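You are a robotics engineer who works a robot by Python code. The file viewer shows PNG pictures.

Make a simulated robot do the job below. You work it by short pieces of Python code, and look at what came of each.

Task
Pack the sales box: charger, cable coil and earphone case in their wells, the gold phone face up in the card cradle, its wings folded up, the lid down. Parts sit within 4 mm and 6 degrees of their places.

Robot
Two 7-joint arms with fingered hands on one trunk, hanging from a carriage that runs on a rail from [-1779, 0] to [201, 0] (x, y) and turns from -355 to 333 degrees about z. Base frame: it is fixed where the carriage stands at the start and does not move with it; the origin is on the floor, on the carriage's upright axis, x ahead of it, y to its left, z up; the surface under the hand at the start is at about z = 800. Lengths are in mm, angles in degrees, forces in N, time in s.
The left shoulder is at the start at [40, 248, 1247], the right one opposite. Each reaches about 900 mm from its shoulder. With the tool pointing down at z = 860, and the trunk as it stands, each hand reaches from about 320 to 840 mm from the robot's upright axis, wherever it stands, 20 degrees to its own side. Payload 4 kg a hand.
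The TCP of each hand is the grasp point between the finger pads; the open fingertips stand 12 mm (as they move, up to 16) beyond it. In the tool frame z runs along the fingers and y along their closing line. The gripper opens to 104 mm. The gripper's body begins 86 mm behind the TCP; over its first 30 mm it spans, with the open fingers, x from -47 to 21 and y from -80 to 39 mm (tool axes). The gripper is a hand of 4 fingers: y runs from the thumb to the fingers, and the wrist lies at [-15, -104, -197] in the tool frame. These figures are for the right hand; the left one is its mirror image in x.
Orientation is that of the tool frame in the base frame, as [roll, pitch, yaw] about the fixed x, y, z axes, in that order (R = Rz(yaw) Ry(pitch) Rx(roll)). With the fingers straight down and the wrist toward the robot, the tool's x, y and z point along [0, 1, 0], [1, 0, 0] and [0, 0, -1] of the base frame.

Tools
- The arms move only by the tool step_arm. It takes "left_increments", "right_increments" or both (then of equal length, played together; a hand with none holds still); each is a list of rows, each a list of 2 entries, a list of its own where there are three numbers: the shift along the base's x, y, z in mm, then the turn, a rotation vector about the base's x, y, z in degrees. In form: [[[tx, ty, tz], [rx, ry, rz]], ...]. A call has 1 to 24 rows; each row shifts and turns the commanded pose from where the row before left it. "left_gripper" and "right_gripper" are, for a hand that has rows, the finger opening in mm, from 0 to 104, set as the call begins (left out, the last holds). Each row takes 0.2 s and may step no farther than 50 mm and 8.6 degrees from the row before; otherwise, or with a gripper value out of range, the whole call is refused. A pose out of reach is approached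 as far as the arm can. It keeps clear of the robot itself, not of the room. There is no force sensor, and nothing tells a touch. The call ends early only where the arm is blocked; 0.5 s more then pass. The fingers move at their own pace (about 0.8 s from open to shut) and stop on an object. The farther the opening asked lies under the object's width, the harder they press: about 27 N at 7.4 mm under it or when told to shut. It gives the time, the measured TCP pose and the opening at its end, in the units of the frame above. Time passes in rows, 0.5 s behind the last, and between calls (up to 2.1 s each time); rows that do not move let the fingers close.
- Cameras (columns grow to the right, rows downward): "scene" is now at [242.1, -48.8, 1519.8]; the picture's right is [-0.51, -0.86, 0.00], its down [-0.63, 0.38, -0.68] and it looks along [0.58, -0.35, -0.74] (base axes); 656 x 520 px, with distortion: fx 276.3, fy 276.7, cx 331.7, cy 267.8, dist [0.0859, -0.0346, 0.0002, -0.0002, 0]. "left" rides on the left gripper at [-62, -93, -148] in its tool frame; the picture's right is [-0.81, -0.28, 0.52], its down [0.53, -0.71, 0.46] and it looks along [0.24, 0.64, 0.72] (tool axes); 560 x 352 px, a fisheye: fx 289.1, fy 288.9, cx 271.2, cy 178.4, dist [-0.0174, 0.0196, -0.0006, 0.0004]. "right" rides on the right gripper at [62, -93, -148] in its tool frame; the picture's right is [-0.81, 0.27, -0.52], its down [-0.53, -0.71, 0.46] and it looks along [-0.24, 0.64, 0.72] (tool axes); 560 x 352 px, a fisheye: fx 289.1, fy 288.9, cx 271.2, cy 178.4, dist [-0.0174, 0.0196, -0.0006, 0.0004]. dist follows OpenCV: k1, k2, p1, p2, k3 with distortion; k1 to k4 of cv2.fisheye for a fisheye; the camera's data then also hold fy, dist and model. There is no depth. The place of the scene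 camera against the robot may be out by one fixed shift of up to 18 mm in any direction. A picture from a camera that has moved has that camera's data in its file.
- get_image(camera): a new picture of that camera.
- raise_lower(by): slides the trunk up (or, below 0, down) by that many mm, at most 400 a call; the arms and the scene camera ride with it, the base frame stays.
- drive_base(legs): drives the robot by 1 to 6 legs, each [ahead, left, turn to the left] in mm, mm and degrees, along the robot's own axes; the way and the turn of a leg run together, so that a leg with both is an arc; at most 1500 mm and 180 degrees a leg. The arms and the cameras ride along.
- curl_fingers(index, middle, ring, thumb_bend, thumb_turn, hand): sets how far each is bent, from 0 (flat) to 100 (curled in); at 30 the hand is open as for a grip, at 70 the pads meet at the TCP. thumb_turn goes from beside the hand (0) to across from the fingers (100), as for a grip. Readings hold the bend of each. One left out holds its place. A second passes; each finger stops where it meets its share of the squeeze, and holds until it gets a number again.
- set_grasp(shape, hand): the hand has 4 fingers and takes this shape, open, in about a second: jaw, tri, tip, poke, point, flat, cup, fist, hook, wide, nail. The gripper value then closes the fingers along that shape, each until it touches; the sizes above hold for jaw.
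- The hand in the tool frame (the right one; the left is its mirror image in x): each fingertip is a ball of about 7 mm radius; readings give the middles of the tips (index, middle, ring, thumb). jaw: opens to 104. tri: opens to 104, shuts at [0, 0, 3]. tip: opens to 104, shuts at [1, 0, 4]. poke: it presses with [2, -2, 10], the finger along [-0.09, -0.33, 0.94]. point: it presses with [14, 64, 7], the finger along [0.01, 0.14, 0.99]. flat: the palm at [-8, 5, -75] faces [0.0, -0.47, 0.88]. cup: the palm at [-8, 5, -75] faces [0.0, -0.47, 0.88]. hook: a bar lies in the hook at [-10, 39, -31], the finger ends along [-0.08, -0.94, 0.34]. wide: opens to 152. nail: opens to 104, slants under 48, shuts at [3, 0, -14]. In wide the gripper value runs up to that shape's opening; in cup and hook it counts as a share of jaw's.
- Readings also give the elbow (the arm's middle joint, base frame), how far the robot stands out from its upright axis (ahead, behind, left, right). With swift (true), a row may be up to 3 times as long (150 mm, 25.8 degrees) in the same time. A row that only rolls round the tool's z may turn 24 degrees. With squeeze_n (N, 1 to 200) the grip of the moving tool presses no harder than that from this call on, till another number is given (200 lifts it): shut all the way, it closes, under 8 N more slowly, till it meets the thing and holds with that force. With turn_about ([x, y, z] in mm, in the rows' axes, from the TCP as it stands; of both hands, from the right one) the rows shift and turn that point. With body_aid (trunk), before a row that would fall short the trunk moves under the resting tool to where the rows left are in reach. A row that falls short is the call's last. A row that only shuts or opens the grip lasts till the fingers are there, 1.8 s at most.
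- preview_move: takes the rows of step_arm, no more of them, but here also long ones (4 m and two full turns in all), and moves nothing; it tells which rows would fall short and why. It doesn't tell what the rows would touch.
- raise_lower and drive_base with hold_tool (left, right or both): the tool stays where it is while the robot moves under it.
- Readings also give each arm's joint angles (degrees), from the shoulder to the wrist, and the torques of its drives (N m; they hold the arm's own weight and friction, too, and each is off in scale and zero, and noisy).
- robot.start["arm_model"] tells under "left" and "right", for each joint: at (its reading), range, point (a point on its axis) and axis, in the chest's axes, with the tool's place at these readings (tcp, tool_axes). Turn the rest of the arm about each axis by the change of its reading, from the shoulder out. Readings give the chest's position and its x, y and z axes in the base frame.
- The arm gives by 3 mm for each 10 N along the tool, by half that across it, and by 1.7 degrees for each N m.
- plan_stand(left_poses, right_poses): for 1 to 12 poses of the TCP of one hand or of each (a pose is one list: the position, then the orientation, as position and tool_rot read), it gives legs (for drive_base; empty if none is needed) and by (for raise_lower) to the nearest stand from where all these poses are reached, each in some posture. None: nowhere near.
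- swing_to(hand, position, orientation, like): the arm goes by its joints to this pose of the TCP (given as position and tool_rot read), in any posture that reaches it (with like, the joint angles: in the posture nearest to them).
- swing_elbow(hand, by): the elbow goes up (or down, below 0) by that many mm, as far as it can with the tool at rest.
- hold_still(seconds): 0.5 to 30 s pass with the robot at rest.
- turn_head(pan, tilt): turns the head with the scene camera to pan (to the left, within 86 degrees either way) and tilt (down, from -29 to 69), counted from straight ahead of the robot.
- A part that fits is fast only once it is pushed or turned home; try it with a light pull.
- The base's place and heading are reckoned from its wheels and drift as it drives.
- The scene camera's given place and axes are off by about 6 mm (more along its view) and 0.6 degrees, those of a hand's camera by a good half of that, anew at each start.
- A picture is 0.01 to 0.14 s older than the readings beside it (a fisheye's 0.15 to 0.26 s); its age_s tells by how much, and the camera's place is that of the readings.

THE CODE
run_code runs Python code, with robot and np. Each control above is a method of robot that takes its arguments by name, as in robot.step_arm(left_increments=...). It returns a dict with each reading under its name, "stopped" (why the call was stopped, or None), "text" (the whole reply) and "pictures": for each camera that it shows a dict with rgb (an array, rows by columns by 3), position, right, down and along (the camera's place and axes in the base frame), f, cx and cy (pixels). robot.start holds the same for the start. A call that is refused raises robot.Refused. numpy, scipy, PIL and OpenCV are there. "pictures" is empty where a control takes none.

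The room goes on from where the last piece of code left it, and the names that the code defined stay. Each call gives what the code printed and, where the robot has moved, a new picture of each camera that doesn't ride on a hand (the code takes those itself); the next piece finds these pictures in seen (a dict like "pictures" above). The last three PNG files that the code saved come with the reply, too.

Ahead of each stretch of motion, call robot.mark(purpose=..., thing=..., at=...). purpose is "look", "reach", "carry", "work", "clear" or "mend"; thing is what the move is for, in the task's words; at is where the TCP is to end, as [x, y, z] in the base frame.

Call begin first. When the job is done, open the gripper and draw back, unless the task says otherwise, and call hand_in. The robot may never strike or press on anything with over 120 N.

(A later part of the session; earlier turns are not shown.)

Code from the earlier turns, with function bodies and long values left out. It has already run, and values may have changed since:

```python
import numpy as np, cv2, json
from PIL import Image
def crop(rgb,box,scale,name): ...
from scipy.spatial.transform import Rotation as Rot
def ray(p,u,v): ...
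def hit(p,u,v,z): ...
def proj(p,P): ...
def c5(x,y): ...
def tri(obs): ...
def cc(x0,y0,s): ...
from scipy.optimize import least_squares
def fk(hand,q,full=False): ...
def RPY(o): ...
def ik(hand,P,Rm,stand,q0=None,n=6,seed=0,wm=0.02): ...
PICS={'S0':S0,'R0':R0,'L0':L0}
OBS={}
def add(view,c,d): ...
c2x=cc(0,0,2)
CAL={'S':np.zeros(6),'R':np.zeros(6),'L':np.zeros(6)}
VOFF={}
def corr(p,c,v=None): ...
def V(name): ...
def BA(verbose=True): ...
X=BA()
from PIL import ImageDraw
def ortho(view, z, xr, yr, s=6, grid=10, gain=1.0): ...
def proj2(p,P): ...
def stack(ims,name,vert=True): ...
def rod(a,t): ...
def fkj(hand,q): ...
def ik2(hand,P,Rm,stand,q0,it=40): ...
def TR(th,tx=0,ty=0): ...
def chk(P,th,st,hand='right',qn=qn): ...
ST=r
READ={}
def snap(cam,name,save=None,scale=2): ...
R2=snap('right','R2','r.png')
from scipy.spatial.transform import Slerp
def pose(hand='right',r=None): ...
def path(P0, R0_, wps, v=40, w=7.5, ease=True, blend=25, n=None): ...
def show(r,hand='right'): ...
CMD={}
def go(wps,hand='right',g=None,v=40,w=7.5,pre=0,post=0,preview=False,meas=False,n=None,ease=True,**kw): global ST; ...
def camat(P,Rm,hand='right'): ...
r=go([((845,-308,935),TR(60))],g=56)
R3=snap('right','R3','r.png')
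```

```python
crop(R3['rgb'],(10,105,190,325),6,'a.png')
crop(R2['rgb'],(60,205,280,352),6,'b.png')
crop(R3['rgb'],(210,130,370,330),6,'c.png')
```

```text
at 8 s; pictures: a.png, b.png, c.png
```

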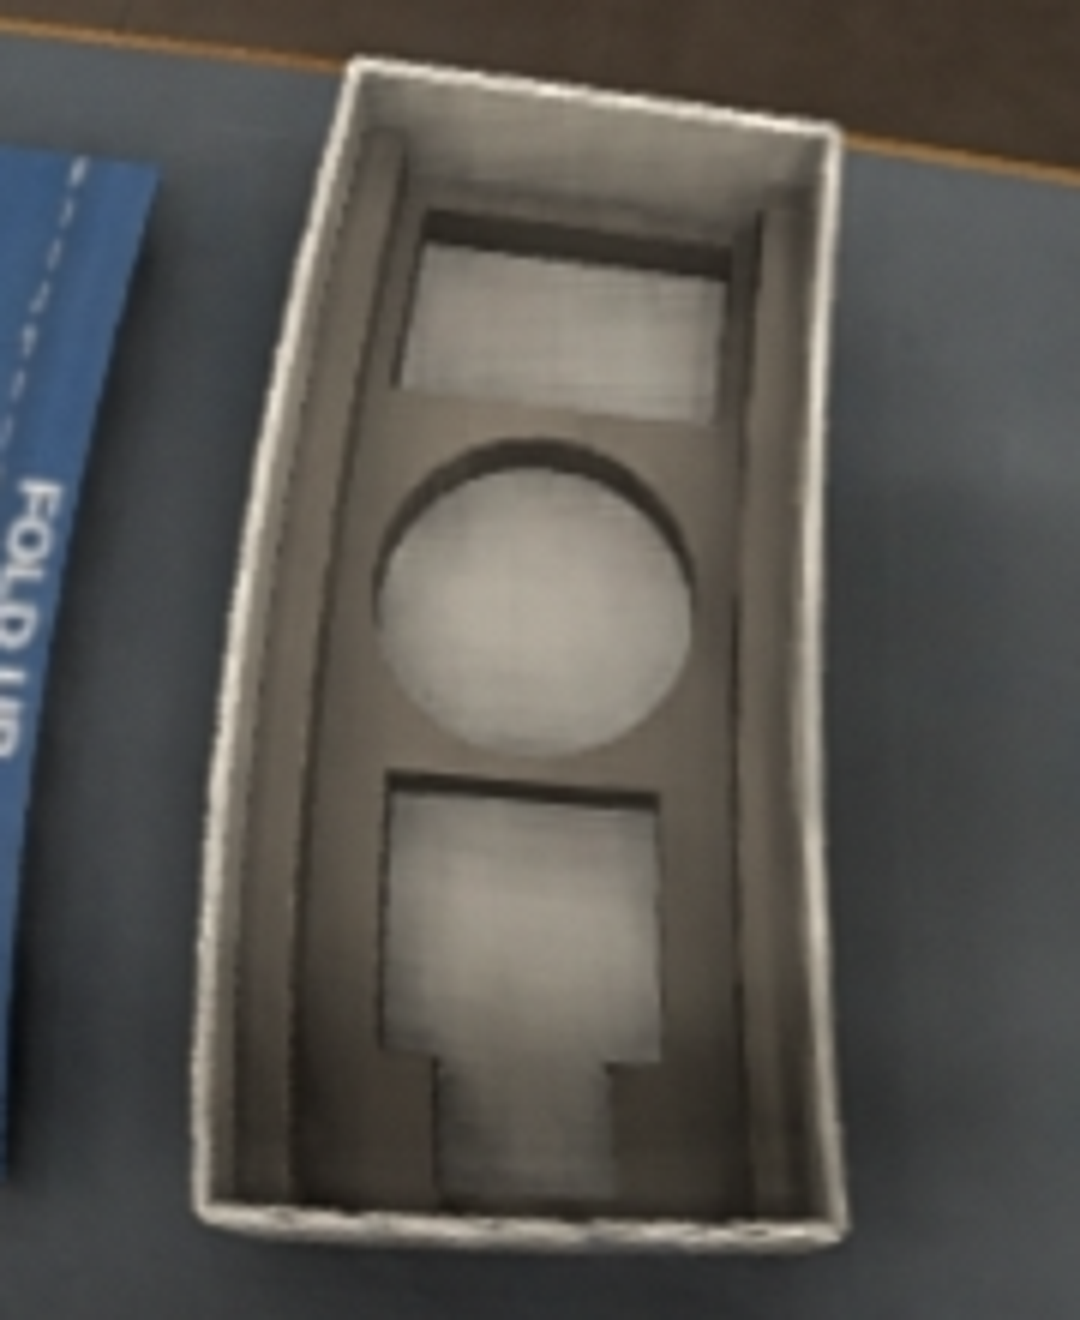

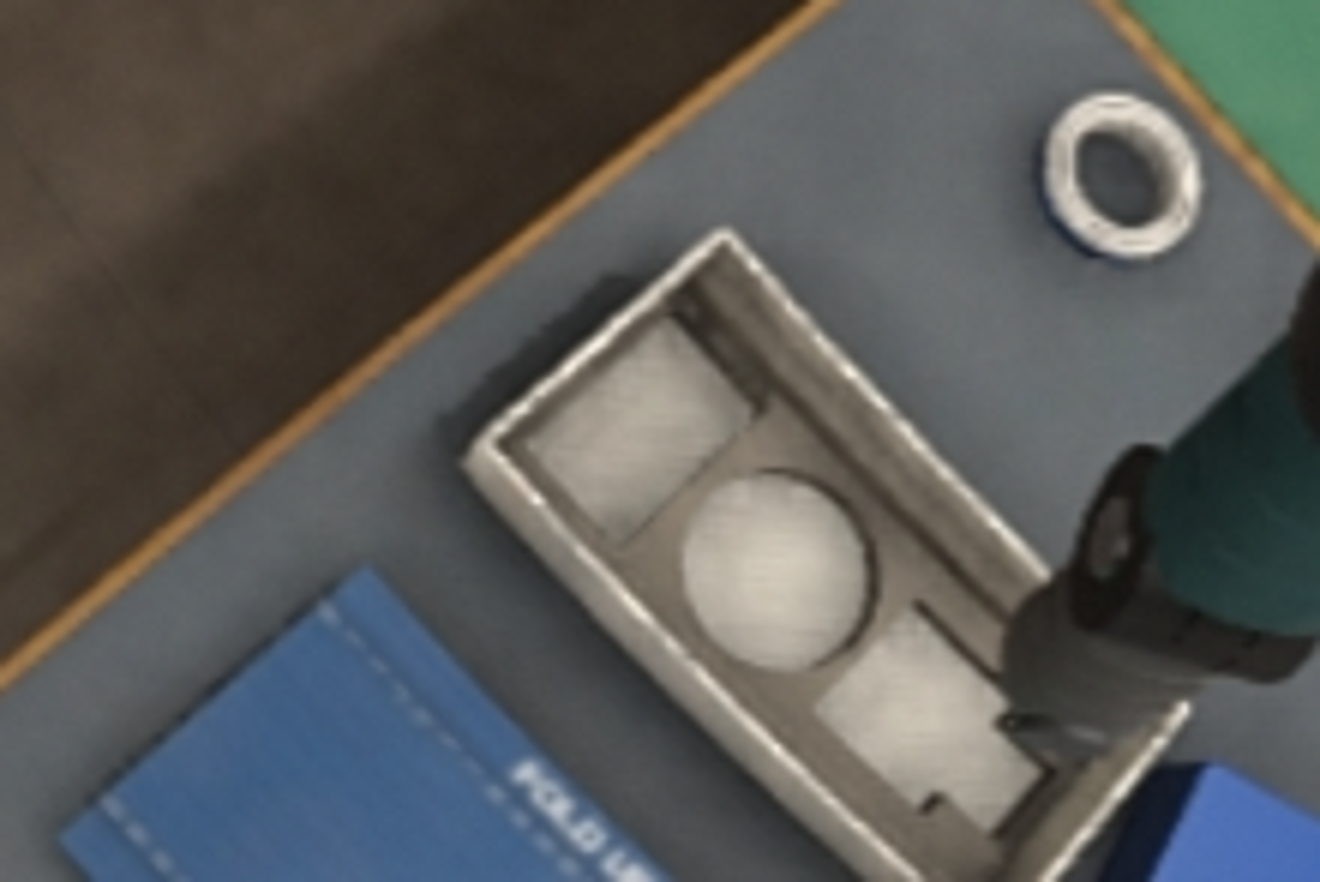

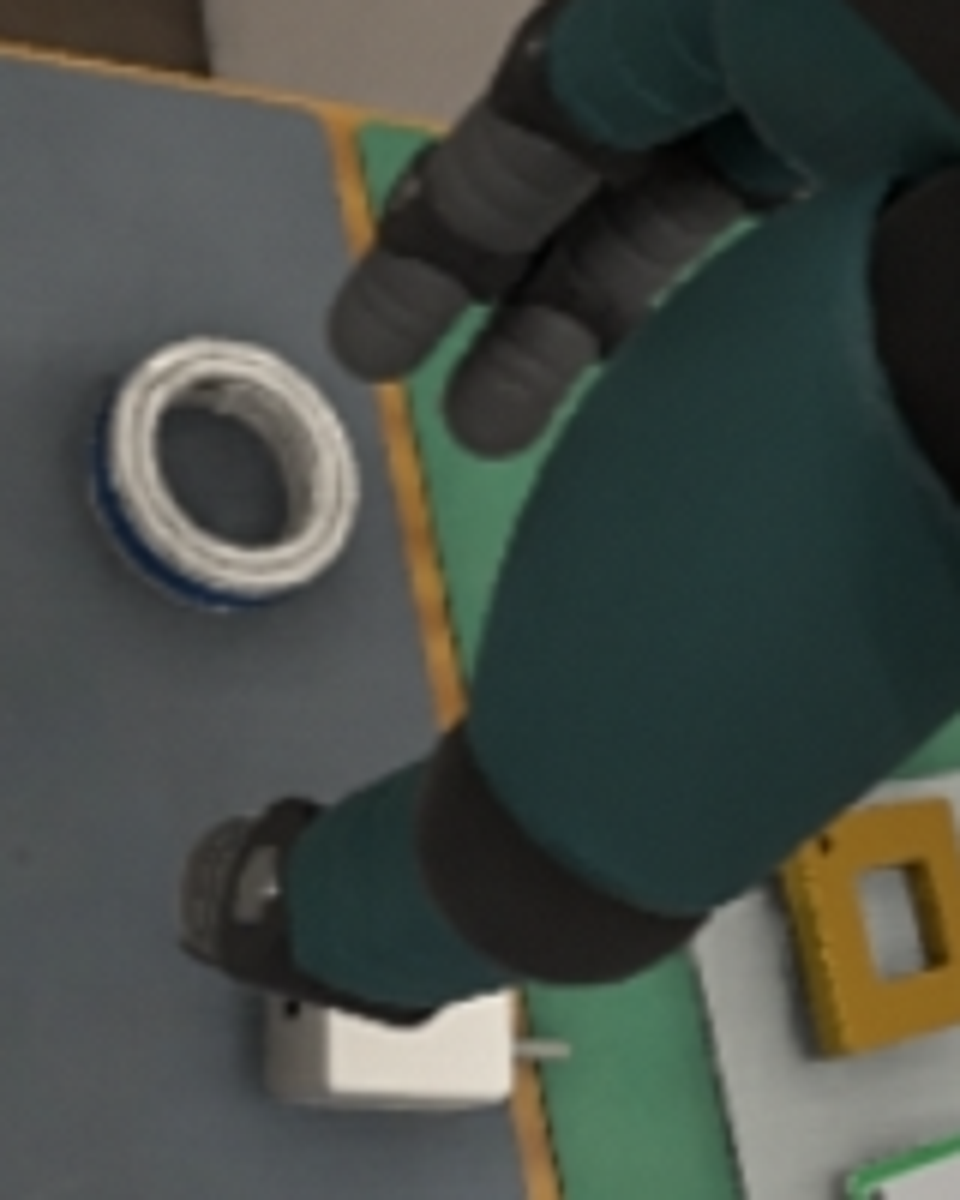

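```python
add('R3',cc(10,105,6),dict(b4=(354,62),b1=(836,130),b2=(843,1236),b3=(200,1214),c1=(161,166),k3=(389,390),w4=(713,424),w1=(660,793),w5=(386,771),w2=(661,1061),w3=(610,1066),w6=(380,1050),w7=(438,1057)))
add('R2',cc(60,205,6),dict(b1=(726,233),b4=(481,442),b2=(1187,711),c1=(366,565),c4=(57,838),w1=(919,597),w5=(812,712),w4=(771,401),k3=(620,546),w6=(922,817),w7=(940,793),coil=(1121,175),l1=(1208,761)))
add('R3',cc(210,130,6),dict(coil=(234,466),h3=(328,1092),h2=(514,1096)))
add('R3',c2x,dict(l1=(297,671)))
for nm,a,b,c in [('w1',(516,536),(597,590),(344,425)),('w2',(636,611),(697,515),(413,387)),('w3',(619,642),(718,540),(425,405)),('w4',(352,400),(413,695),(216,474)),('w5',(436,660),(712,712),(392,498))]:
    add('R1',cc(70,100,6),{nm:a}); add('L1',cc(400,15,6),{nm:b})
for k in('t1','t2'): OBS.pop(k,None)
from scipy.sparse import lil_matrix
def BA(verbose=True):
    names=[n for n in OBS if len(OBS[n])>=2]; views=sorted({v for n in names for v in OBS[n]})
    X0=np.array([tri([(V(v),uv) for v,uv in OBS[n].items()])[0] for n in names])
    byv={v:([i for i,n in enumerate(names) if v in OBS[n]],np.array([OBS[n][v] for n in names if v in OBS[n]])) for v in views}
    nv=len(views)
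    def voff(v,vo,so):
        o=vo.copy()
        if v[1:] in('0','1'):
            s_=so[int(v[1:])]; d=np.array(PICS[v]['position'])-[198,0,0]; a=np.radians(s_[2])
            o=o+[s_[0]-a*d[1],s_[1]+a*d[0],0,0,0,s_[2]]
        return o
    def f(x):
        cal=dict(zip('SRL',x[:18].reshape(3,6))); so=x[18:24].reshape(2,3); vo=x[24:24+6*nv].reshape(nv,6); X=x[24+6*nv:].reshape(-1,3); res=[]
        for k,v in enumerate(views):
            idx,uv=byv[v]; res.append(((proj2(corr(PICS[v],cal[v[0]],voff(v,vo[k],so)),X[idx])-uv)/0.35).ravel())
            res.append(vo[k]/np.array([.5,.5,.5,.08,.08,.08]))
        res+= [(so/[2,2,.25]).ravel(),cal['S']/[9,9,10,.5,.5,.5],cal['R']/[2.5,2.5,3,.3,.3,.3],cal['L']/[2.5,2.5,3,.3,.3,.3]]
        return np.concatenate(res)
    x0=np.r_[CAL['S'],CAL['R'],CAL['L'],np.zeros(6+6*nv),X0.ravel()]
    s_=least_squares(f,x0,loss='soft_l1',f_scale=2); x=s_.x; so=x[18:24].reshape(2,3)
    for k,c in zip('SRL',x[:18].reshape(3,6)): CAL[k]=c
    for k,v in enumerate(views): VOFF[v]=voff(v,x[24+6*k:30+6*k],so)
    X=dict(zip(names,x[24+6*nv:].reshape(-1,3)))
    sd=np.sqrt(np.diag(np.linalg.pinv(s_.jac.T@s_.jac)))
    if verbose:
        print(CAL,'sdR',sd[6:12]); print(so); print({v:VOFF[v] for v in views if v[1:] not in '01'})
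        for n in names: print(n,X[n].round(1),{v:round(float(np.linalg.norm(proj2(V(v),X[n])[0]-uv)),1) for v,uv in OBS[n].items()})
    return X
X=BA()
stack([ortho('R3',815,(685,795),(-360,-160),s=6,gain=1.3),ortho('R3',845,(685,795),(-360,-160),s=6,gain=1.3)],'a.png')
```

```text
{'S': array([ 4.16, -1.88, 18.67, -0.49, -0.14,  0.39]), 'R': array([ 1.63,  2.35,  0.1 , -0.1 ,  0.03, -0.11]), 'L': array([ 0.91, -2.36, -3.9 ,  0.54,  0.08, -0.23])} sdR [1.69 1.72 2.03 0.14 0.17 0.16]
[[-2.78  0.38 -0.06]
 [-0.14  0.28 -0.07]]
{'R2': array([-0.04, -0.22, -0.11, -0.07,  0.  ,  0.1 ]), 'R3': array([ 0.19,  0.17, -0.21,  0.04,  0.01, -0.13])}
b1 [ 782.  -174.6  844.3] {'S0': 0.3, 'R0': 0.3, 'L0': 0.3, 'R1': 0.0, 'L1': 0.2, 'S1': 0.1, 'R3': 0.2, 'R2': 0.4}
b2 [ 782.5 -351.4  843.7] {'S0': 0.5, 'R0': 0.3, 'L0': 0.3, 'R1': 0.2, 'L1': 0.4, 'S1': 0.4, 'R3': 0.1, 'R2': 0.7}
b3 [ 696.6 -350.9  843.6] {'S0': 0.2, 'R0': 0.2, 'L0': 0.2, 'R1': 0.9, 'L1': 0.3, 'S1': 0.4, 'R3': 0.4}
b4 [ 696.7 -174.3  843.4] {'S0': 0.3, 'R0': 0.4, 'L0': 0.1, 'R1': 0.7, 'L1': 0.7, 'S1': 0.2, 'R3': 0.6, 'R2': 0.2}
b4b [ 696.  -173.4  799.4] {'S0': 0.3, 'R0': 0.7, 'L0': 0.7, 'R1': 0.5, 'L1': 0.3, 'S1': 0.4}
b3b [ 695.2 -350.   800.2] {'S0': 0.3, 'R0': 0.1, 'L0': 0.1, 'R1': 0.1}
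c1 [ 657.3 -177.6  810.7] {'S0': 0.2, 'R0': 0.1, 'L0': 0.4, 'R1': 0.3, 'L1': 0.3, 'S1': 0.4, 'R3': 0.2, 'R2': 0.3}
c2 [ 656.5 -347.5  809.7] {'S0': 0.4, 'R0': 0.3, 'L0': 0.1, 'R1': 0.3, 'S1': 0.3}
c4 [ 549.4 -177.5  809.5] {'S0': 0.1, 'R0': 0.3, 'L0': 0.0, 'R1': 0.2, 'L1': 0.4, 'S1': 0.2, 'R2': 0.5}
l1 [ 780.9 -372.1  828.4] {'S0': 0.3, 'R0': 0.4, 'L0': 0.3, 'R1': 0.2, 'L1': 0.3, 'S1': 0.4, 'R2': 0.2, 'R3': 0.1}
l4 [ 691.1 -389.4  829.5] {'S0': 0.5, 'R0': 0.2, 'L0': 0.3, 'R1': 0.2, 'S1': 0.2}
l4b [ 692.4 -391.3  798. ] {'S0': 0.2, 'R0': 0.2, 'L0': 0.3, 'S1': 0.3}
lab [ 605.1 -400.4  817.3] {'S0': 0.2, 'R0': 0.2, 'L0': 0.2, 'R1': 0.2, 'S1': 0.3}
coil [ 905.7 -240.8  812.5] {'S0': 0.4, 'R0': 0.3, 'L0': 0.3, 'R1': 0.1, 'L1': 0.2, 'S1': 0.5, 'R2': 0.3, 'R3': 0.3}
tray [1005.4 -315.   801.4] {'S0': 0.5, 'R0': 0.1, 'L0': 0.2, 'R1': 0.2, 'L1': 0.3, 'S1': 0.1}
l2 [ 820.1 -553.   827.5] {'S0': 0.1, 'S1': 0.1}
l3 [ 735.5 -578.2  818. ] {'S0': 0.0, 'S1': 0.0}
g1 [ 650.1 -574.3  802.2] {'S0': 0.1, 'L0': 0.1, 'S1': 0.1}
g2 [ 573.2 -569.3  809.1] {'S0': 0.1, 'S1': 0.0}
h1 [ 942.6 -328.2  821.2] {'R1': 0.1, 'L1': 0.1, 'S1': 0.3}
h2 [ 937.6 -367.5  820. ] {'R1': 0.4, 'L1': 0.1, 'S1': 0.8, 'R3': 0.4}
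h3 [ 899.3 -360.7  821. ] {'R1': 0.5, 'L1': 0.3, 'S1': 0.3, 'R3': 0.2}
h4 [ 904.2 -320.5  823.6] {'R1': 0.1, 'L1': 0.2, 'S1': 0.4}
k3 [ 710.4 -217.1  813.1] {'R3': 0.4, 'R2': 0.7}
w4 [ 768.4 -217.3  814.5] {'R3': 0.6, 'R2': 1.3, 'R1': 0.7, 'L1': 0.4}
w1 [ 761.4 -282.2  814. ] {'R3': 0.0, 'R2': 0.2, 'R1': 0.2, 'L1': 0.1}
w5 [ 716.5 -281.6  810.5] {'R3': 0.6, 'R2': 1.0, 'R1': 0.4, 'L1': 0.7}
w2 [ 760.7 -324.   815.5] {'R3': 0.1, 'R1': 0.3, 'L1': 0.4}
w3 [ 752.7 -324.6  811.3] {'R3': 0.4, 'R1': 0.7, 'L1': 0.6}
w6 [ 717.4 -323.9  810.8] {'R3': 0.1, 'R2': 0.3}
w7 [ 726.3 -324.1  808.7] {'R3': 0.1, 'R2': 0.1}
at 8 s; pictures: a.png
```

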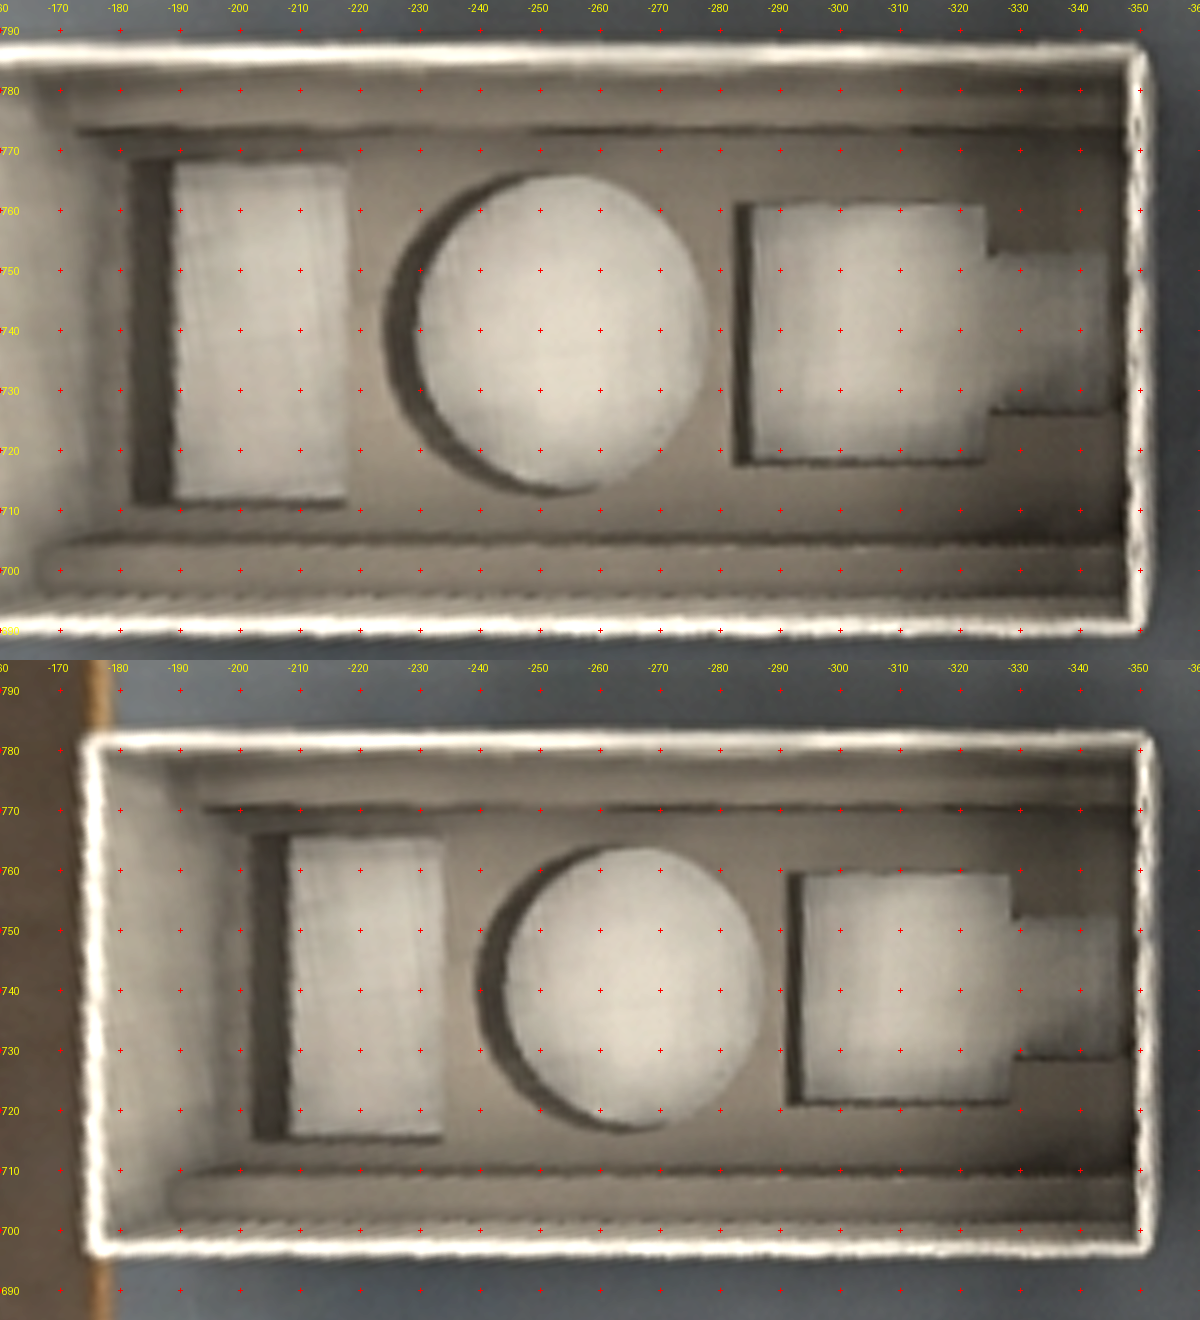

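```python
READ['R1']={'right_position':[620.8,-377.8,1118.1],'right_tool_rot':[180,0,90.3],'right_fingertips':[[6.2,58.3,3.3],[-11.4,59.7,4.3],[-28.3,59.1,0.0],[-0.3,-58.7,2.4]]}
def sph(p,C,r,n=60):
    d=C-p['position'];D=np.linalg.norm(d);d=d/D;a=np.cross(d,[.3,.2,1]);a/=np.linalg.norm(a);b=np.cross(d,a)
    t=np.linspace(0,2*np.pi,n)[:,None]; return proj2(p,C+r*(a*np.cos(t)+b*np.sin(t)))
def over(name,box,s,lines=[],gain=1.0,gamma=1.0,cols=None):
    rgb=np.clip(255*(PICS[name]['rgb']/255.)**gamma*gain,0,255).astype(np.uint8)
    im=Image.fromarray(rgb).crop(box); im=im.resize((im.width*s,im.height*s),Image.BICUBIC); d=ImageDraw.Draw(im)
    for i,L in enumerate(lines):
        q=(np.array(L)-box[:2]+.5)*s-.5; d.line([tuple(a) for a in q],fill=(cols[i] if cols else (255,0,0)),width=1)
    return im
def tipsW(name,hand='right'):
    P,Rm=pose(hand,READ[name]); return P+np.array(READ[name][hand+'_fingertips'])@Rm.T
ims=[]
for nm in('R1','R2','R3'):
    T=tipsW(nm); L=[sph(V(nm),t,7) for t in T]+[sph(PICS[nm],t,7) for t in T]; cols=[(255,0,0)]*4+[(0,255,0)]*4
    ims.append(over(nm,(255,130,335,215),7,L,gamma=.6,cols=cols))
stack(ims,'a.png',False)
ims=[]
for nm,bx in(('R1',(215,280,285,345)),('R3',(225,245,295,310))):
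    T=tipsW(nm); L=[sph(V(nm),t,7) for t in T]+[sph(PICS[nm],t,7) for t in T]
    ims.append(over(nm,bx,8,L,gamma=.6,cols=cols))
stack(ims,'b.png',False)
for nm in ('R2','R3'):
    P,Rm=pose('right',READ[nm]); print(Rm.T@(PICS[nm]['position']-P),Rm.T@PICS[nm]['along'])
```

```text
[  62.34  -92.35 -148.3 ] [-0.24  0.64  0.72]
[  61.77  -94.28 -148.39] [-0.24  0.64  0.72]
at 8 s; pictures: a.png, b.png
```

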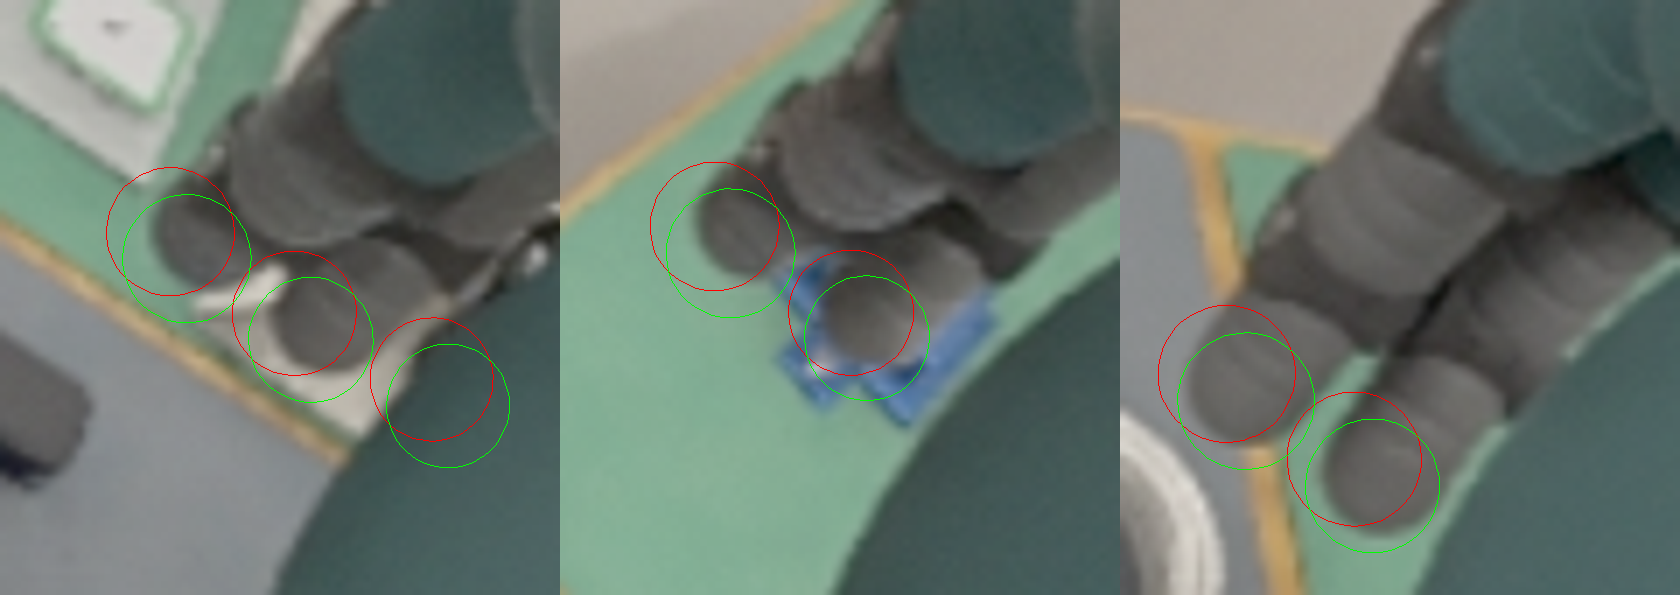

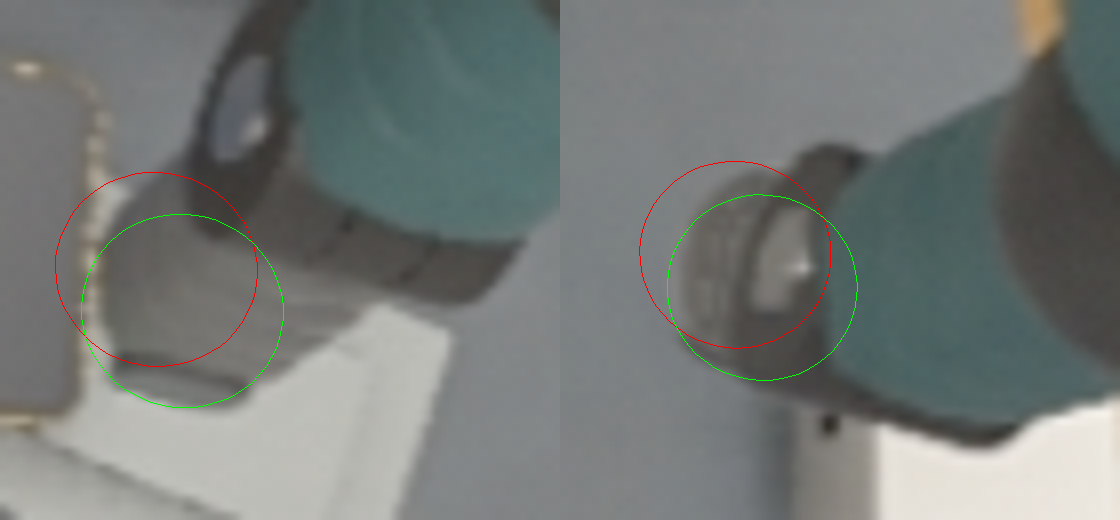

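```python
MOUNT={}
for h,nm in(('right','R0'),('left','L0')):
    P,Rm=pose(h,robot.start); p=PICS[nm]; A=np.stack([p['right'],p['down'],p['along']],1)
    MOUNT[h]=(Rm.T@(p['position']-P),Rm.T@A); print(MOUNT[h])
def toolof(name,corrd=False):
    h='right' if name[0]=='R' else 'left'; p=PICS[name]
    if corrd: p=corr(p,np.zeros(6),VOFF.get(name))
    A=np.stack([p['right'],p['down'],p['along']],1); Rm=A@MOUNT[h][1].T
    return np.array(p['position'])-Rm@MOUNT[h][0],Rm
for nm in('R1','R2','R3'): print(toolof(nm)[0],Rot.from_matrix(toolof(nm)[1]).as_euler('xyz',degrees=True))
def toolcam(c=None,h='right'):
    p=dict(PICS['R0' if h=='right' else 'L0']); p['position']=MOUNT[h][0]; p['right'],p['down'],p['along']=MOUNT[h][1].T
    return corr(p,CAL['R' if h=='right' else 'L'] if c is None else c)
c7=cc(255,130,7)
TIPOBS=[(READ['R3']['right_fingertips'][0],c7(126,385)),(READ['R3']['right_fingertips'][1],c7(261,476)),(READ['R2']['right_fingertips'][0],c7(187,228)),(READ['R2']['right_fingertips'][1],c7(310,318)),(READ['R1']['right_fingertips'][0],c7(205,235)),(READ['R1']['right_fingertips'][1],c7(321,320))]
for t,uv in TIPOBS: print(np.array(uv)-proj(toolcam(np.zeros(6)),t)[0])
import inspect
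def BA(verbose=True):
    names=[n for n in OBS if len(OBS[n])>=2]; views=sorted({v for n in names for v in OBS[n]})
    X0=np.array([tri([(V(v),uv) for v,uv in OBS[n].items()])[0] for n in names])
    byv={v:([i for i,n in enumerate(names) if v in OBS[n]],np.array([OBS[n][v] for n in names if v in OBS[n]])) for v in views}
    nv=len(views); TT=np.array([t for t,_ in TIPOBS]); TU=np.array([u for _,u in TIPOBS])
    def voff(v,vo,so):
        o=vo.copy()
        if v[1:] in('0','1'):
            s_=so[int(v[1:])]; d=np.array(PICS[v]['position'])-[198,0,0]; a=np.radians(s_[2])
            o=o+[s_[0]-a*d[1],s_[1]+a*d[0],0,0,0,s_[2]]
        return o
    def f(x):
        cal=dict(zip('SRL',x[:18].reshape(3,6))); so=x[18:24].reshape(2,3); vo=x[24:24+6*nv].reshape(nv,6); X=x[24+6*nv:].reshape(-1,3); res=[]
        for k,v in enumerate(views):
            idx,uv=byv[v]; res.append(((proj2(corr(PICS[v],cal[v[0]],voff(v,vo[k],so)),X[idx])-uv)/0.35).ravel())
            res.append(vo[k]/np.array([.5,.5,.5,.08,.08,.08]))
        res+= [((proj(toolcam(cal['R']),TT)-TU)/2.0).ravel(),(so/[2,2,.25]).ravel(),cal['S']/[9,9,10,.5,.5,.5],cal['R']/[2.5,2.5,3,.3,.3,.3],cal['L']/[2.5,2.5,3,.3,.3,.3]]
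        return np.concatenate(res)
    x0=np.r_[CAL['S'],CAL['R'],CAL['L'],np.zeros(6+6*nv),X0.ravel()]
    s_=least_squares(f,x0,loss='soft_l1',f_scale=2); x=s_.x; so=x[18:24].reshape(2,3)
    for k,c in zip('SRL',x[:18].reshape(3,6)): CAL[k]=c
    for k,v in enumerate(views): VOFF[v]=voff(v,x[24+6*k:30+6*k],so)
    X=dict(zip(names,x[24+6*nv:].reshape(-1,3)))
    sd=np.sqrt(np.diag(np.linalg.pinv(s_.jac.T@s_.jac)))
    print(CAL,'sdR',sd[6:12]); print(so); print({v:VOFF[v] for v in views if v[1:] not in '01'})
    for i,n in enumerate(names):
        if verbose is True or n in verbose: print(n,X[n].round(1),sd[24+6*nv+3*i:][:3].round(1),{v:round(float(np.linalg.norm(proj2(V(v),X[n])[0]-uv)),1) for v,uv in OBS[n].items()})
    return X
X=BA(['b1','b2','b3','b4','b4b','h1','h2','h3','h4','coil','w1','w2','w5','w6'])
```

```text
(array([  62.3 ,  -93.56, -148.94]), array([[-0.81, -0.53, -0.24],
       [ 0.27, -0.71,  0.65],
       [-0.52,  0.46,  0.72]]))
(array([ -63.  ,  -93.35, -145.24]), array([[-0.81,  0.53,  0.24],
       [-0.27, -0.71,  0.65],
       [ 0.52,  0.46,  0.72]]))
[ 621.7  -378.89 1117.25] [-179.86    0.11   90.29]
[ 725.26 -212.84 1117.54] [-179.87   -0.02  109.92]
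[ 845.5  -308.71  933.28] [-179.84   -0.02  150.21]
[ 0.09 -4.41]
[ 1.22 -3.39]
[ 2.69 -3.59]
[ 0.9  -2.83]
[ 1.81 -4.03]
[ 0.8  -3.36]
{'S': array([ 3.53, -1.1 , 20.26, -0.57, -0.16,  0.39]), 'R': array([-0.47,  2.21,  1.41, -0.16,  0.  , -0.12]), 'L': array([ 1.02, -1.43, -2.54,  0.46,  0.08, -0.19])} sdR [0.88 0.79 1.79 0.13 0.17 0.16]
[[-3.12  0.29 -0.08]
 [-0.62  0.17 -0.09]]
{'R2': array([-0.11, -0.36, -0.14, -0.1 ,  0.02,  0.08]), 'R3': array([ 0.32,  0.32, -0.18,  0.06,  0.  , -0.15])}
b1 [ 781.  -173.7  842.5] [1.2 1.  1.7] {'S0': 0.3, 'R0': 0.3, 'L0': 0.3, 'R1': 0.0, 'L1': 0.2, 'S1': 0.1, 'R3': 0.2, 'R2': 0.4}
b2 [ 781.4 -350.3  841.8] [1.3 1.  1.9] {'S0': 0.5, 'R0': 0.3, 'L0': 0.3, 'R1': 0.2, 'L1': 0.4, 'S1': 0.4, 'R3': 0.0, 'R2': 0.6}
b3 [ 695.6 -349.8  841.8] [1.3 1.  1.7] {'S0': 0.2, 'R0': 0.3, 'L0': 0.2, 'R1': 0.9, 'L1': 0.4, 'S1': 0.4, 'R3': 0.4}
b4 [ 695.8 -173.4  841.7] [1.2 1.  1.6] {'S0': 0.3, 'R0': 0.4, 'L0': 0.1, 'R1': 0.7, 'L1': 0.7, 'S1': 0.2, 'R3': 0.6, 'R2': 0.2}
b4b [ 695.1 -172.5  797.7] [1.3 1.1 2. ] {'S0': 0.3, 'R0': 0.7, 'L0': 0.7, 'R1': 0.5, 'L1': 0.3, 'S1': 0.4}
coil [ 904.6 -239.9  810.4] [1.4 1.1 2. ] {'S0': 0.4, 'R0': 0.3, 'L0': 0.3, 'R1': 0.1, 'L1': 0.2, 'S1': 0.5, 'R2': 0.4, 'R3': 0.3}
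h1 [ 941.5 -327.3  819. ] [2.1 1.4 2.5] {'R1': 0.1, 'L1': 0.1, 'S1': 0.3}
h2 [ 936.5 -366.6  817.8] [1.9 1.3 2.4] {'R1': 0.5, 'L1': 0.1, 'S1': 0.8, 'R3': 0.4}
h3 [ 898.3 -359.7  818.9] [1.7 1.2 2.3] {'R1': 0.5, 'L1': 0.3, 'S1': 0.3, 'R3': 0.2}
h4 [ 903.1 -319.6  821.5] [1.9 1.3 2.4] {'R1': 0.1, 'L1': 0.2, 'S1': 0.4}
w1 [ 760.4 -281.2  812.2] [1.2 1.  1.8] {'R3': 0.0, 'R2': 0.2, 'R1': 0.2, 'L1': 0.1}
w5 [ 715.5 -280.6  808.7] [1.3 1.  1.9] {'R3': 0.6, 'R2': 1.0, 'R1': 0.4, 'L1': 0.7}
w2 [ 759.6 -323.   813.7] [1.3 1.  1.9] {'R3': 0.1, 'R1': 0.3, 'L1': 0.4}
w6 [ 716.3 -322.9  809.2] [1.3 1.  2.2] {'R3': 0.1, 'R2': 0.3}
at 8 s; pictures: none, as the robot has not moved
```

```python
r=go([((912,-340,875),TR(79)),((920,-343,852),TR(80.5))],v=35)
R4=snap('right','R4','r.png'); crop(R4['rgb'],(170,110,350,310),6,'a.png')
print(toolof('R4')[0])
```

```text
t 9.2 stopped None P [918.5, -342.6, 851.8] R [179.8, -0.1, 170.3] open 55.1 
 tips [[7.2, 35.1, 3.8], [-9.2, 34.7, 3.6], [-24.7, -7.5, -54.7], [0.2, -36.0, 2.9]] bend [48.0, 49.0, 95.0, 49.0, 100.0] 
 q [50.9, 49.7, -36.0, 31.0, 96.7, -80.9, -94.4] tq [13.4, 9.76, 4.2, 4.4, 0.5, 0.1, 0.05] elbow [579.0, -375.6, 1124.9] chest [198.1, 0.3, 1247.6]
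[ 919.12 -342.61  851.51]
at 9 s; pictures: scene, r.png, a.png
```

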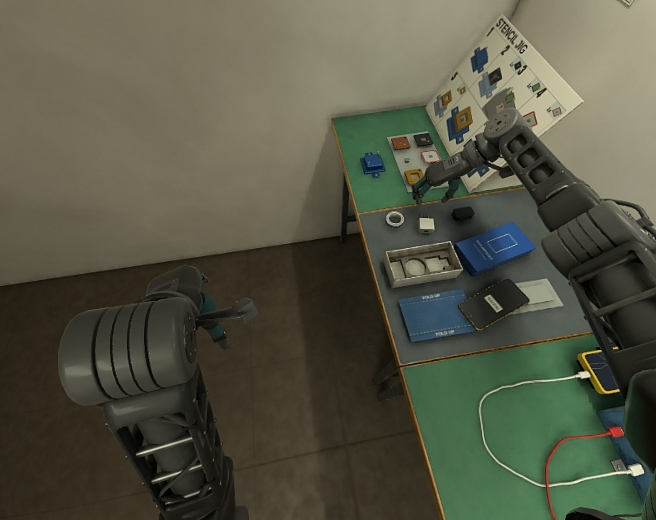

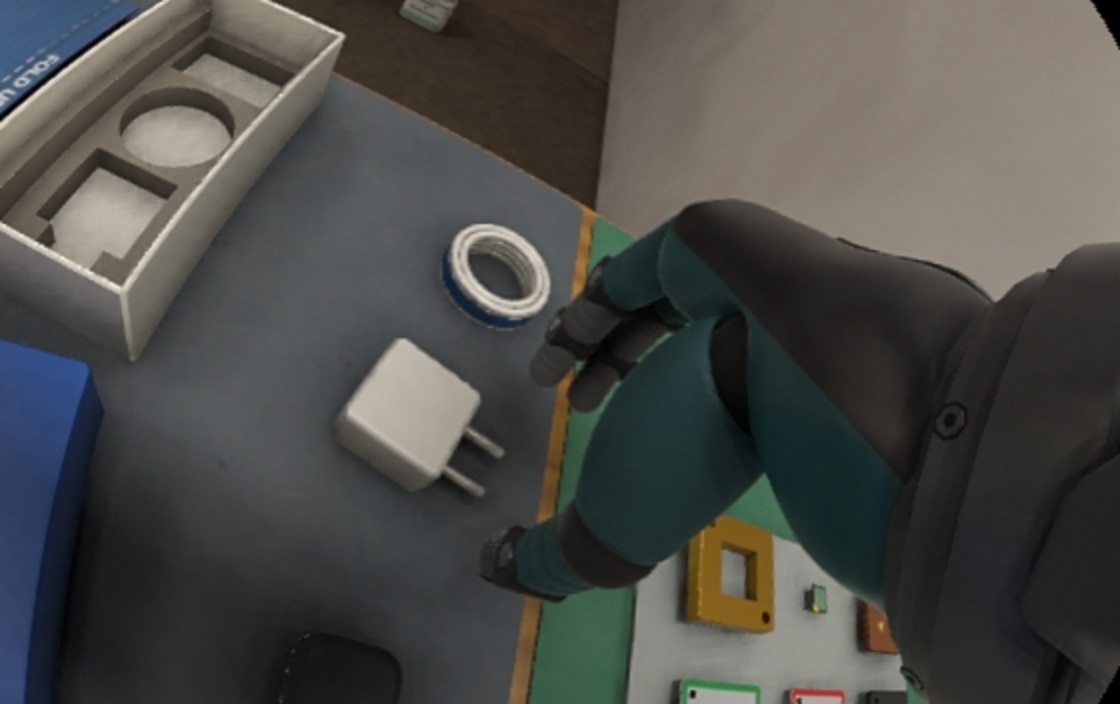

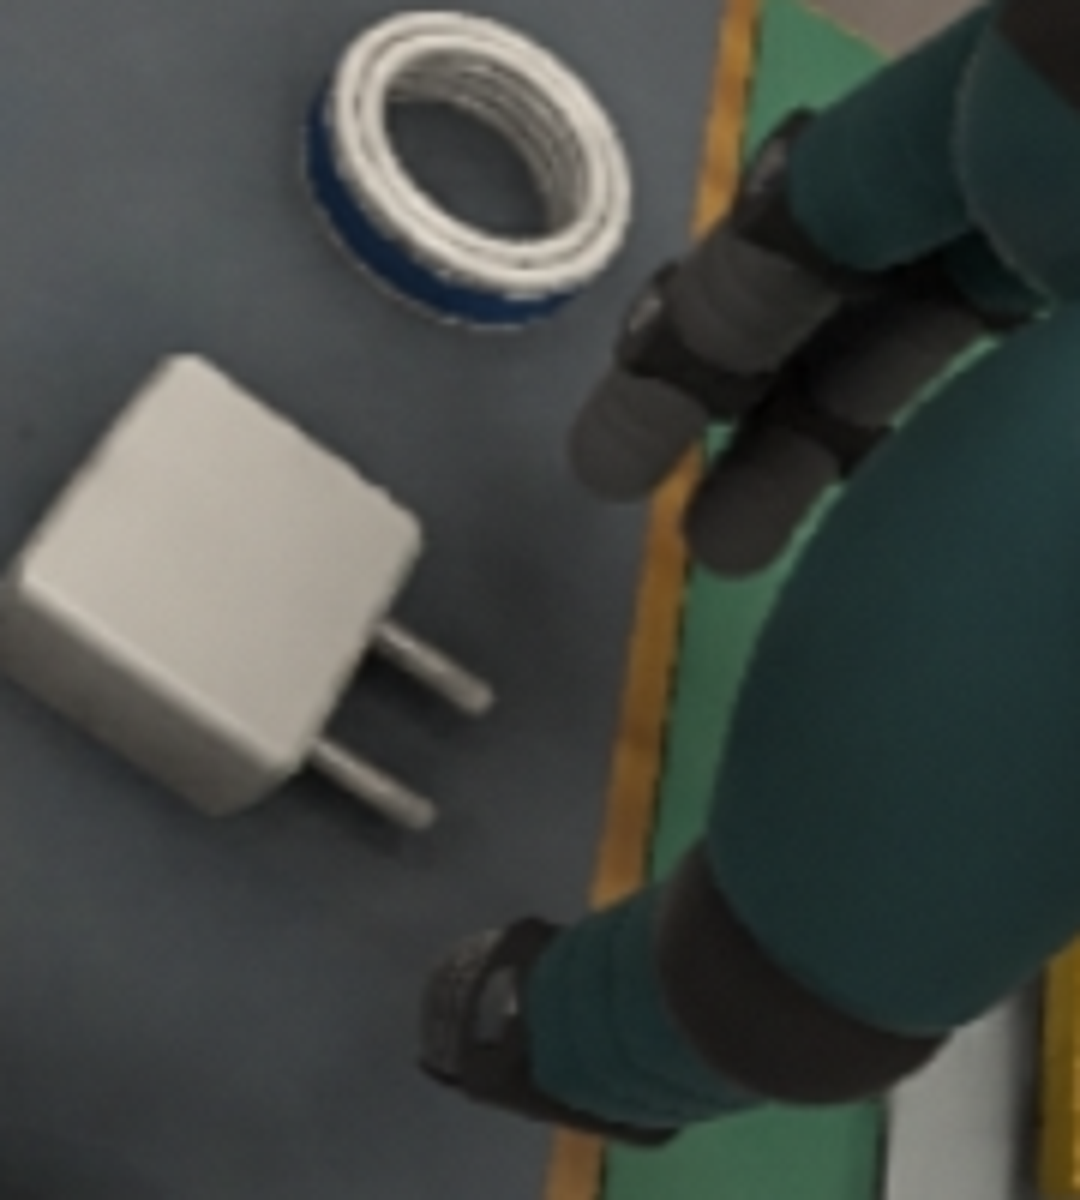

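```python
S4=snap('scene','S4')
for k in('h1','h2','h3','h4'): pass
crop(R4['rgb'],(0,0,200,215),6,'a.png')
stack([ortho('R4',821,(830,930),(-390,-290),s=6,gain=1.2),ortho('S4',821,(830,930),(-390,-290),s=6,gain=1.2)],'b.png',False)
stack([over('S2',(375,190,575,350),4),over('S4',(375,190,575,350),4)],'c.png',False)
```

```text
at 9 s; pictures: a.png, b.png, c.png
```

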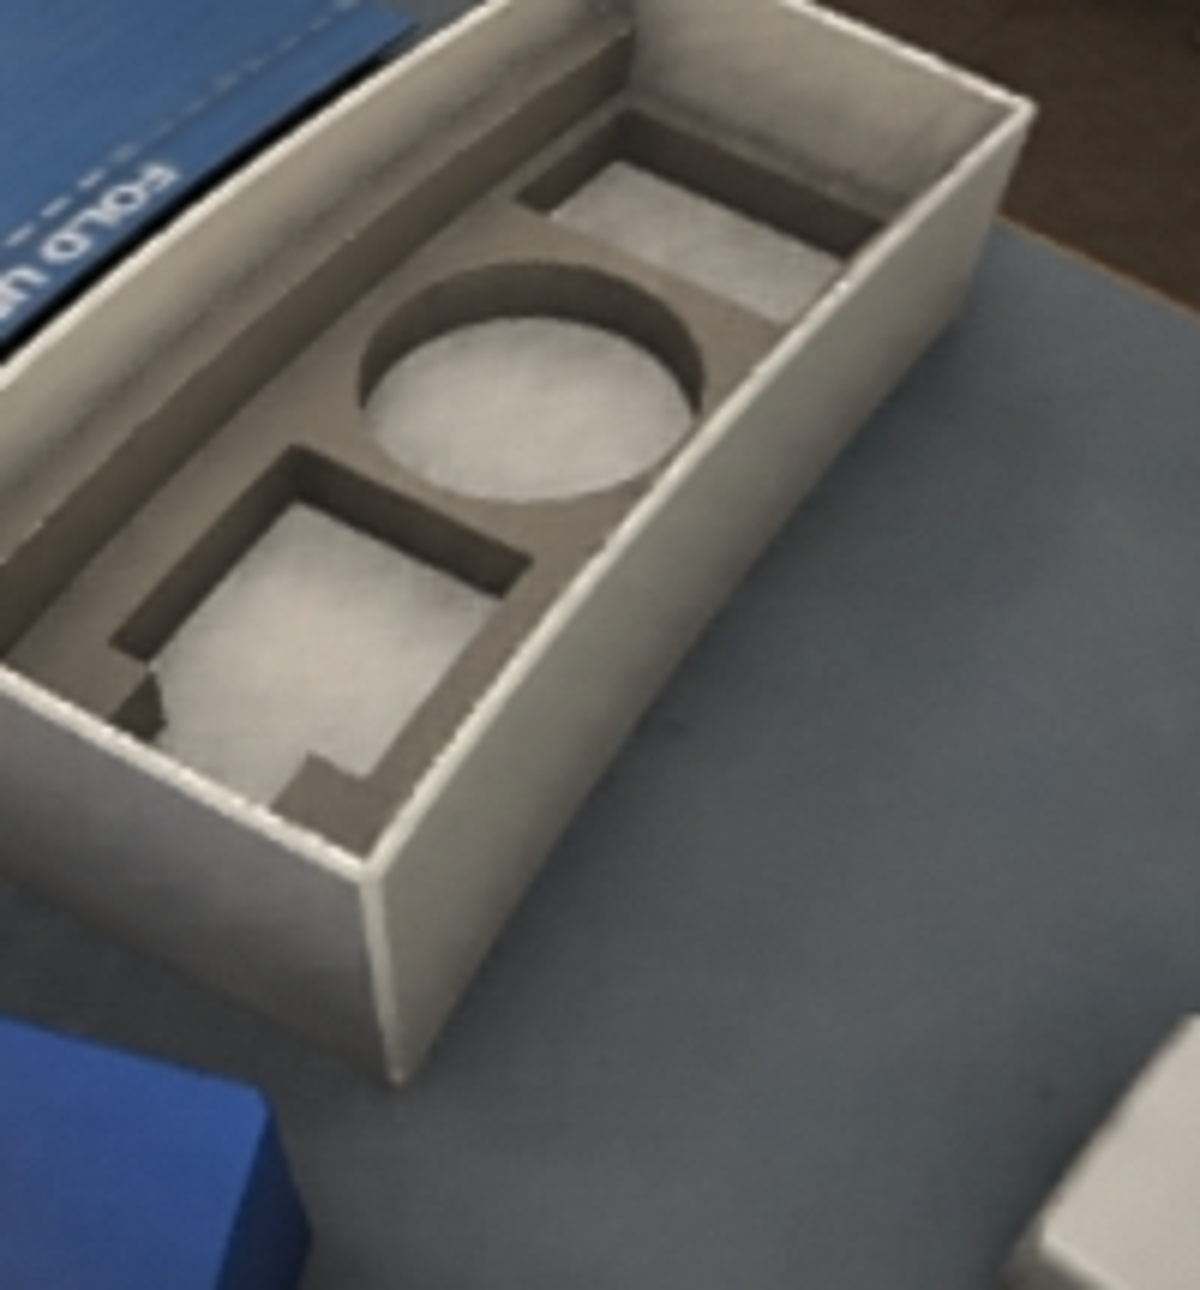

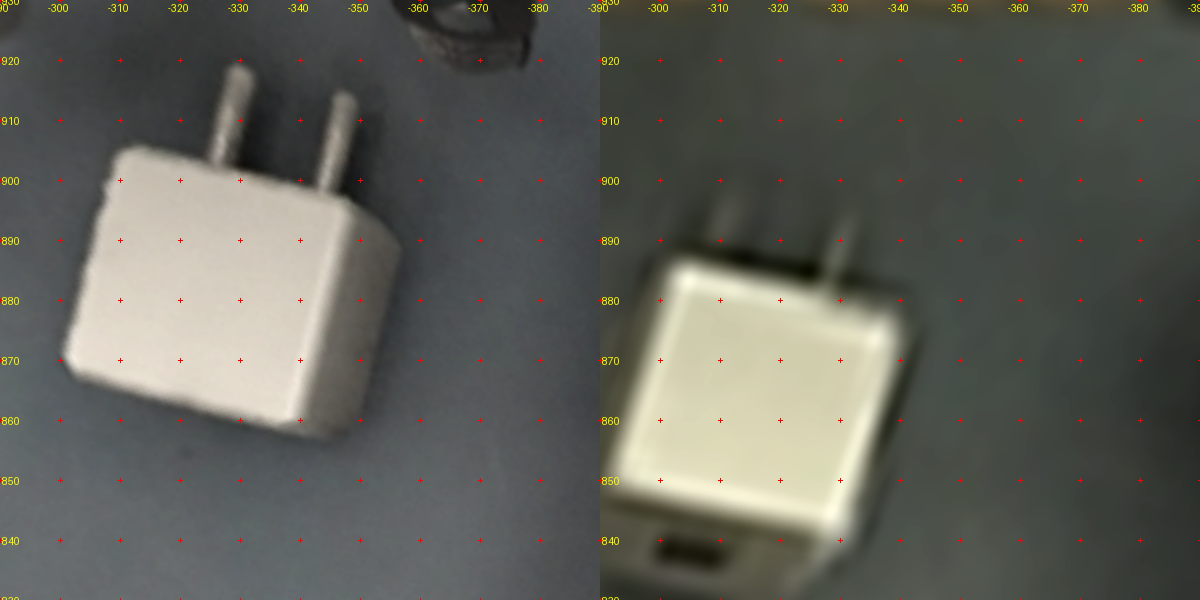

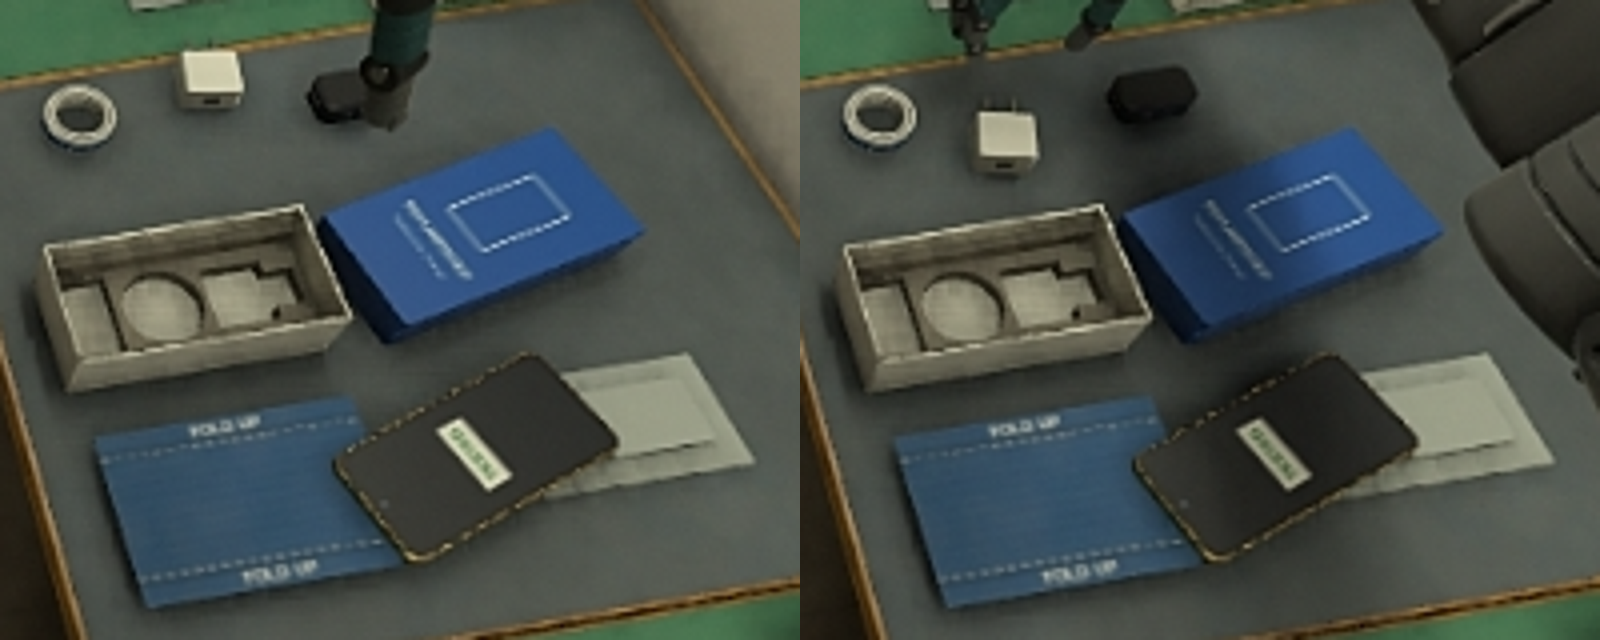

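```python
R5=snap('right','R5'); S5=snap('scene','S5'); print(toolof('R5')[0],toolof('R4')[0])
crop(R5['rgb'],(0,0,200,215),6,'a.png')
stack([ortho('R5',821,(820,920),(-370,-270),s=6,gain=1.2),ortho('S5',821,(820,920),(-370,-270),s=6,gain=1.2)],'b.png',False)
crop(R5['rgb'],(120,100,300,260),6,'c.png')
```

```text
[ 919.12 -342.61  851.51] [ 919.12 -342.61  851.51]
at 9 s; pictures: a.png, b.png, c.png
```

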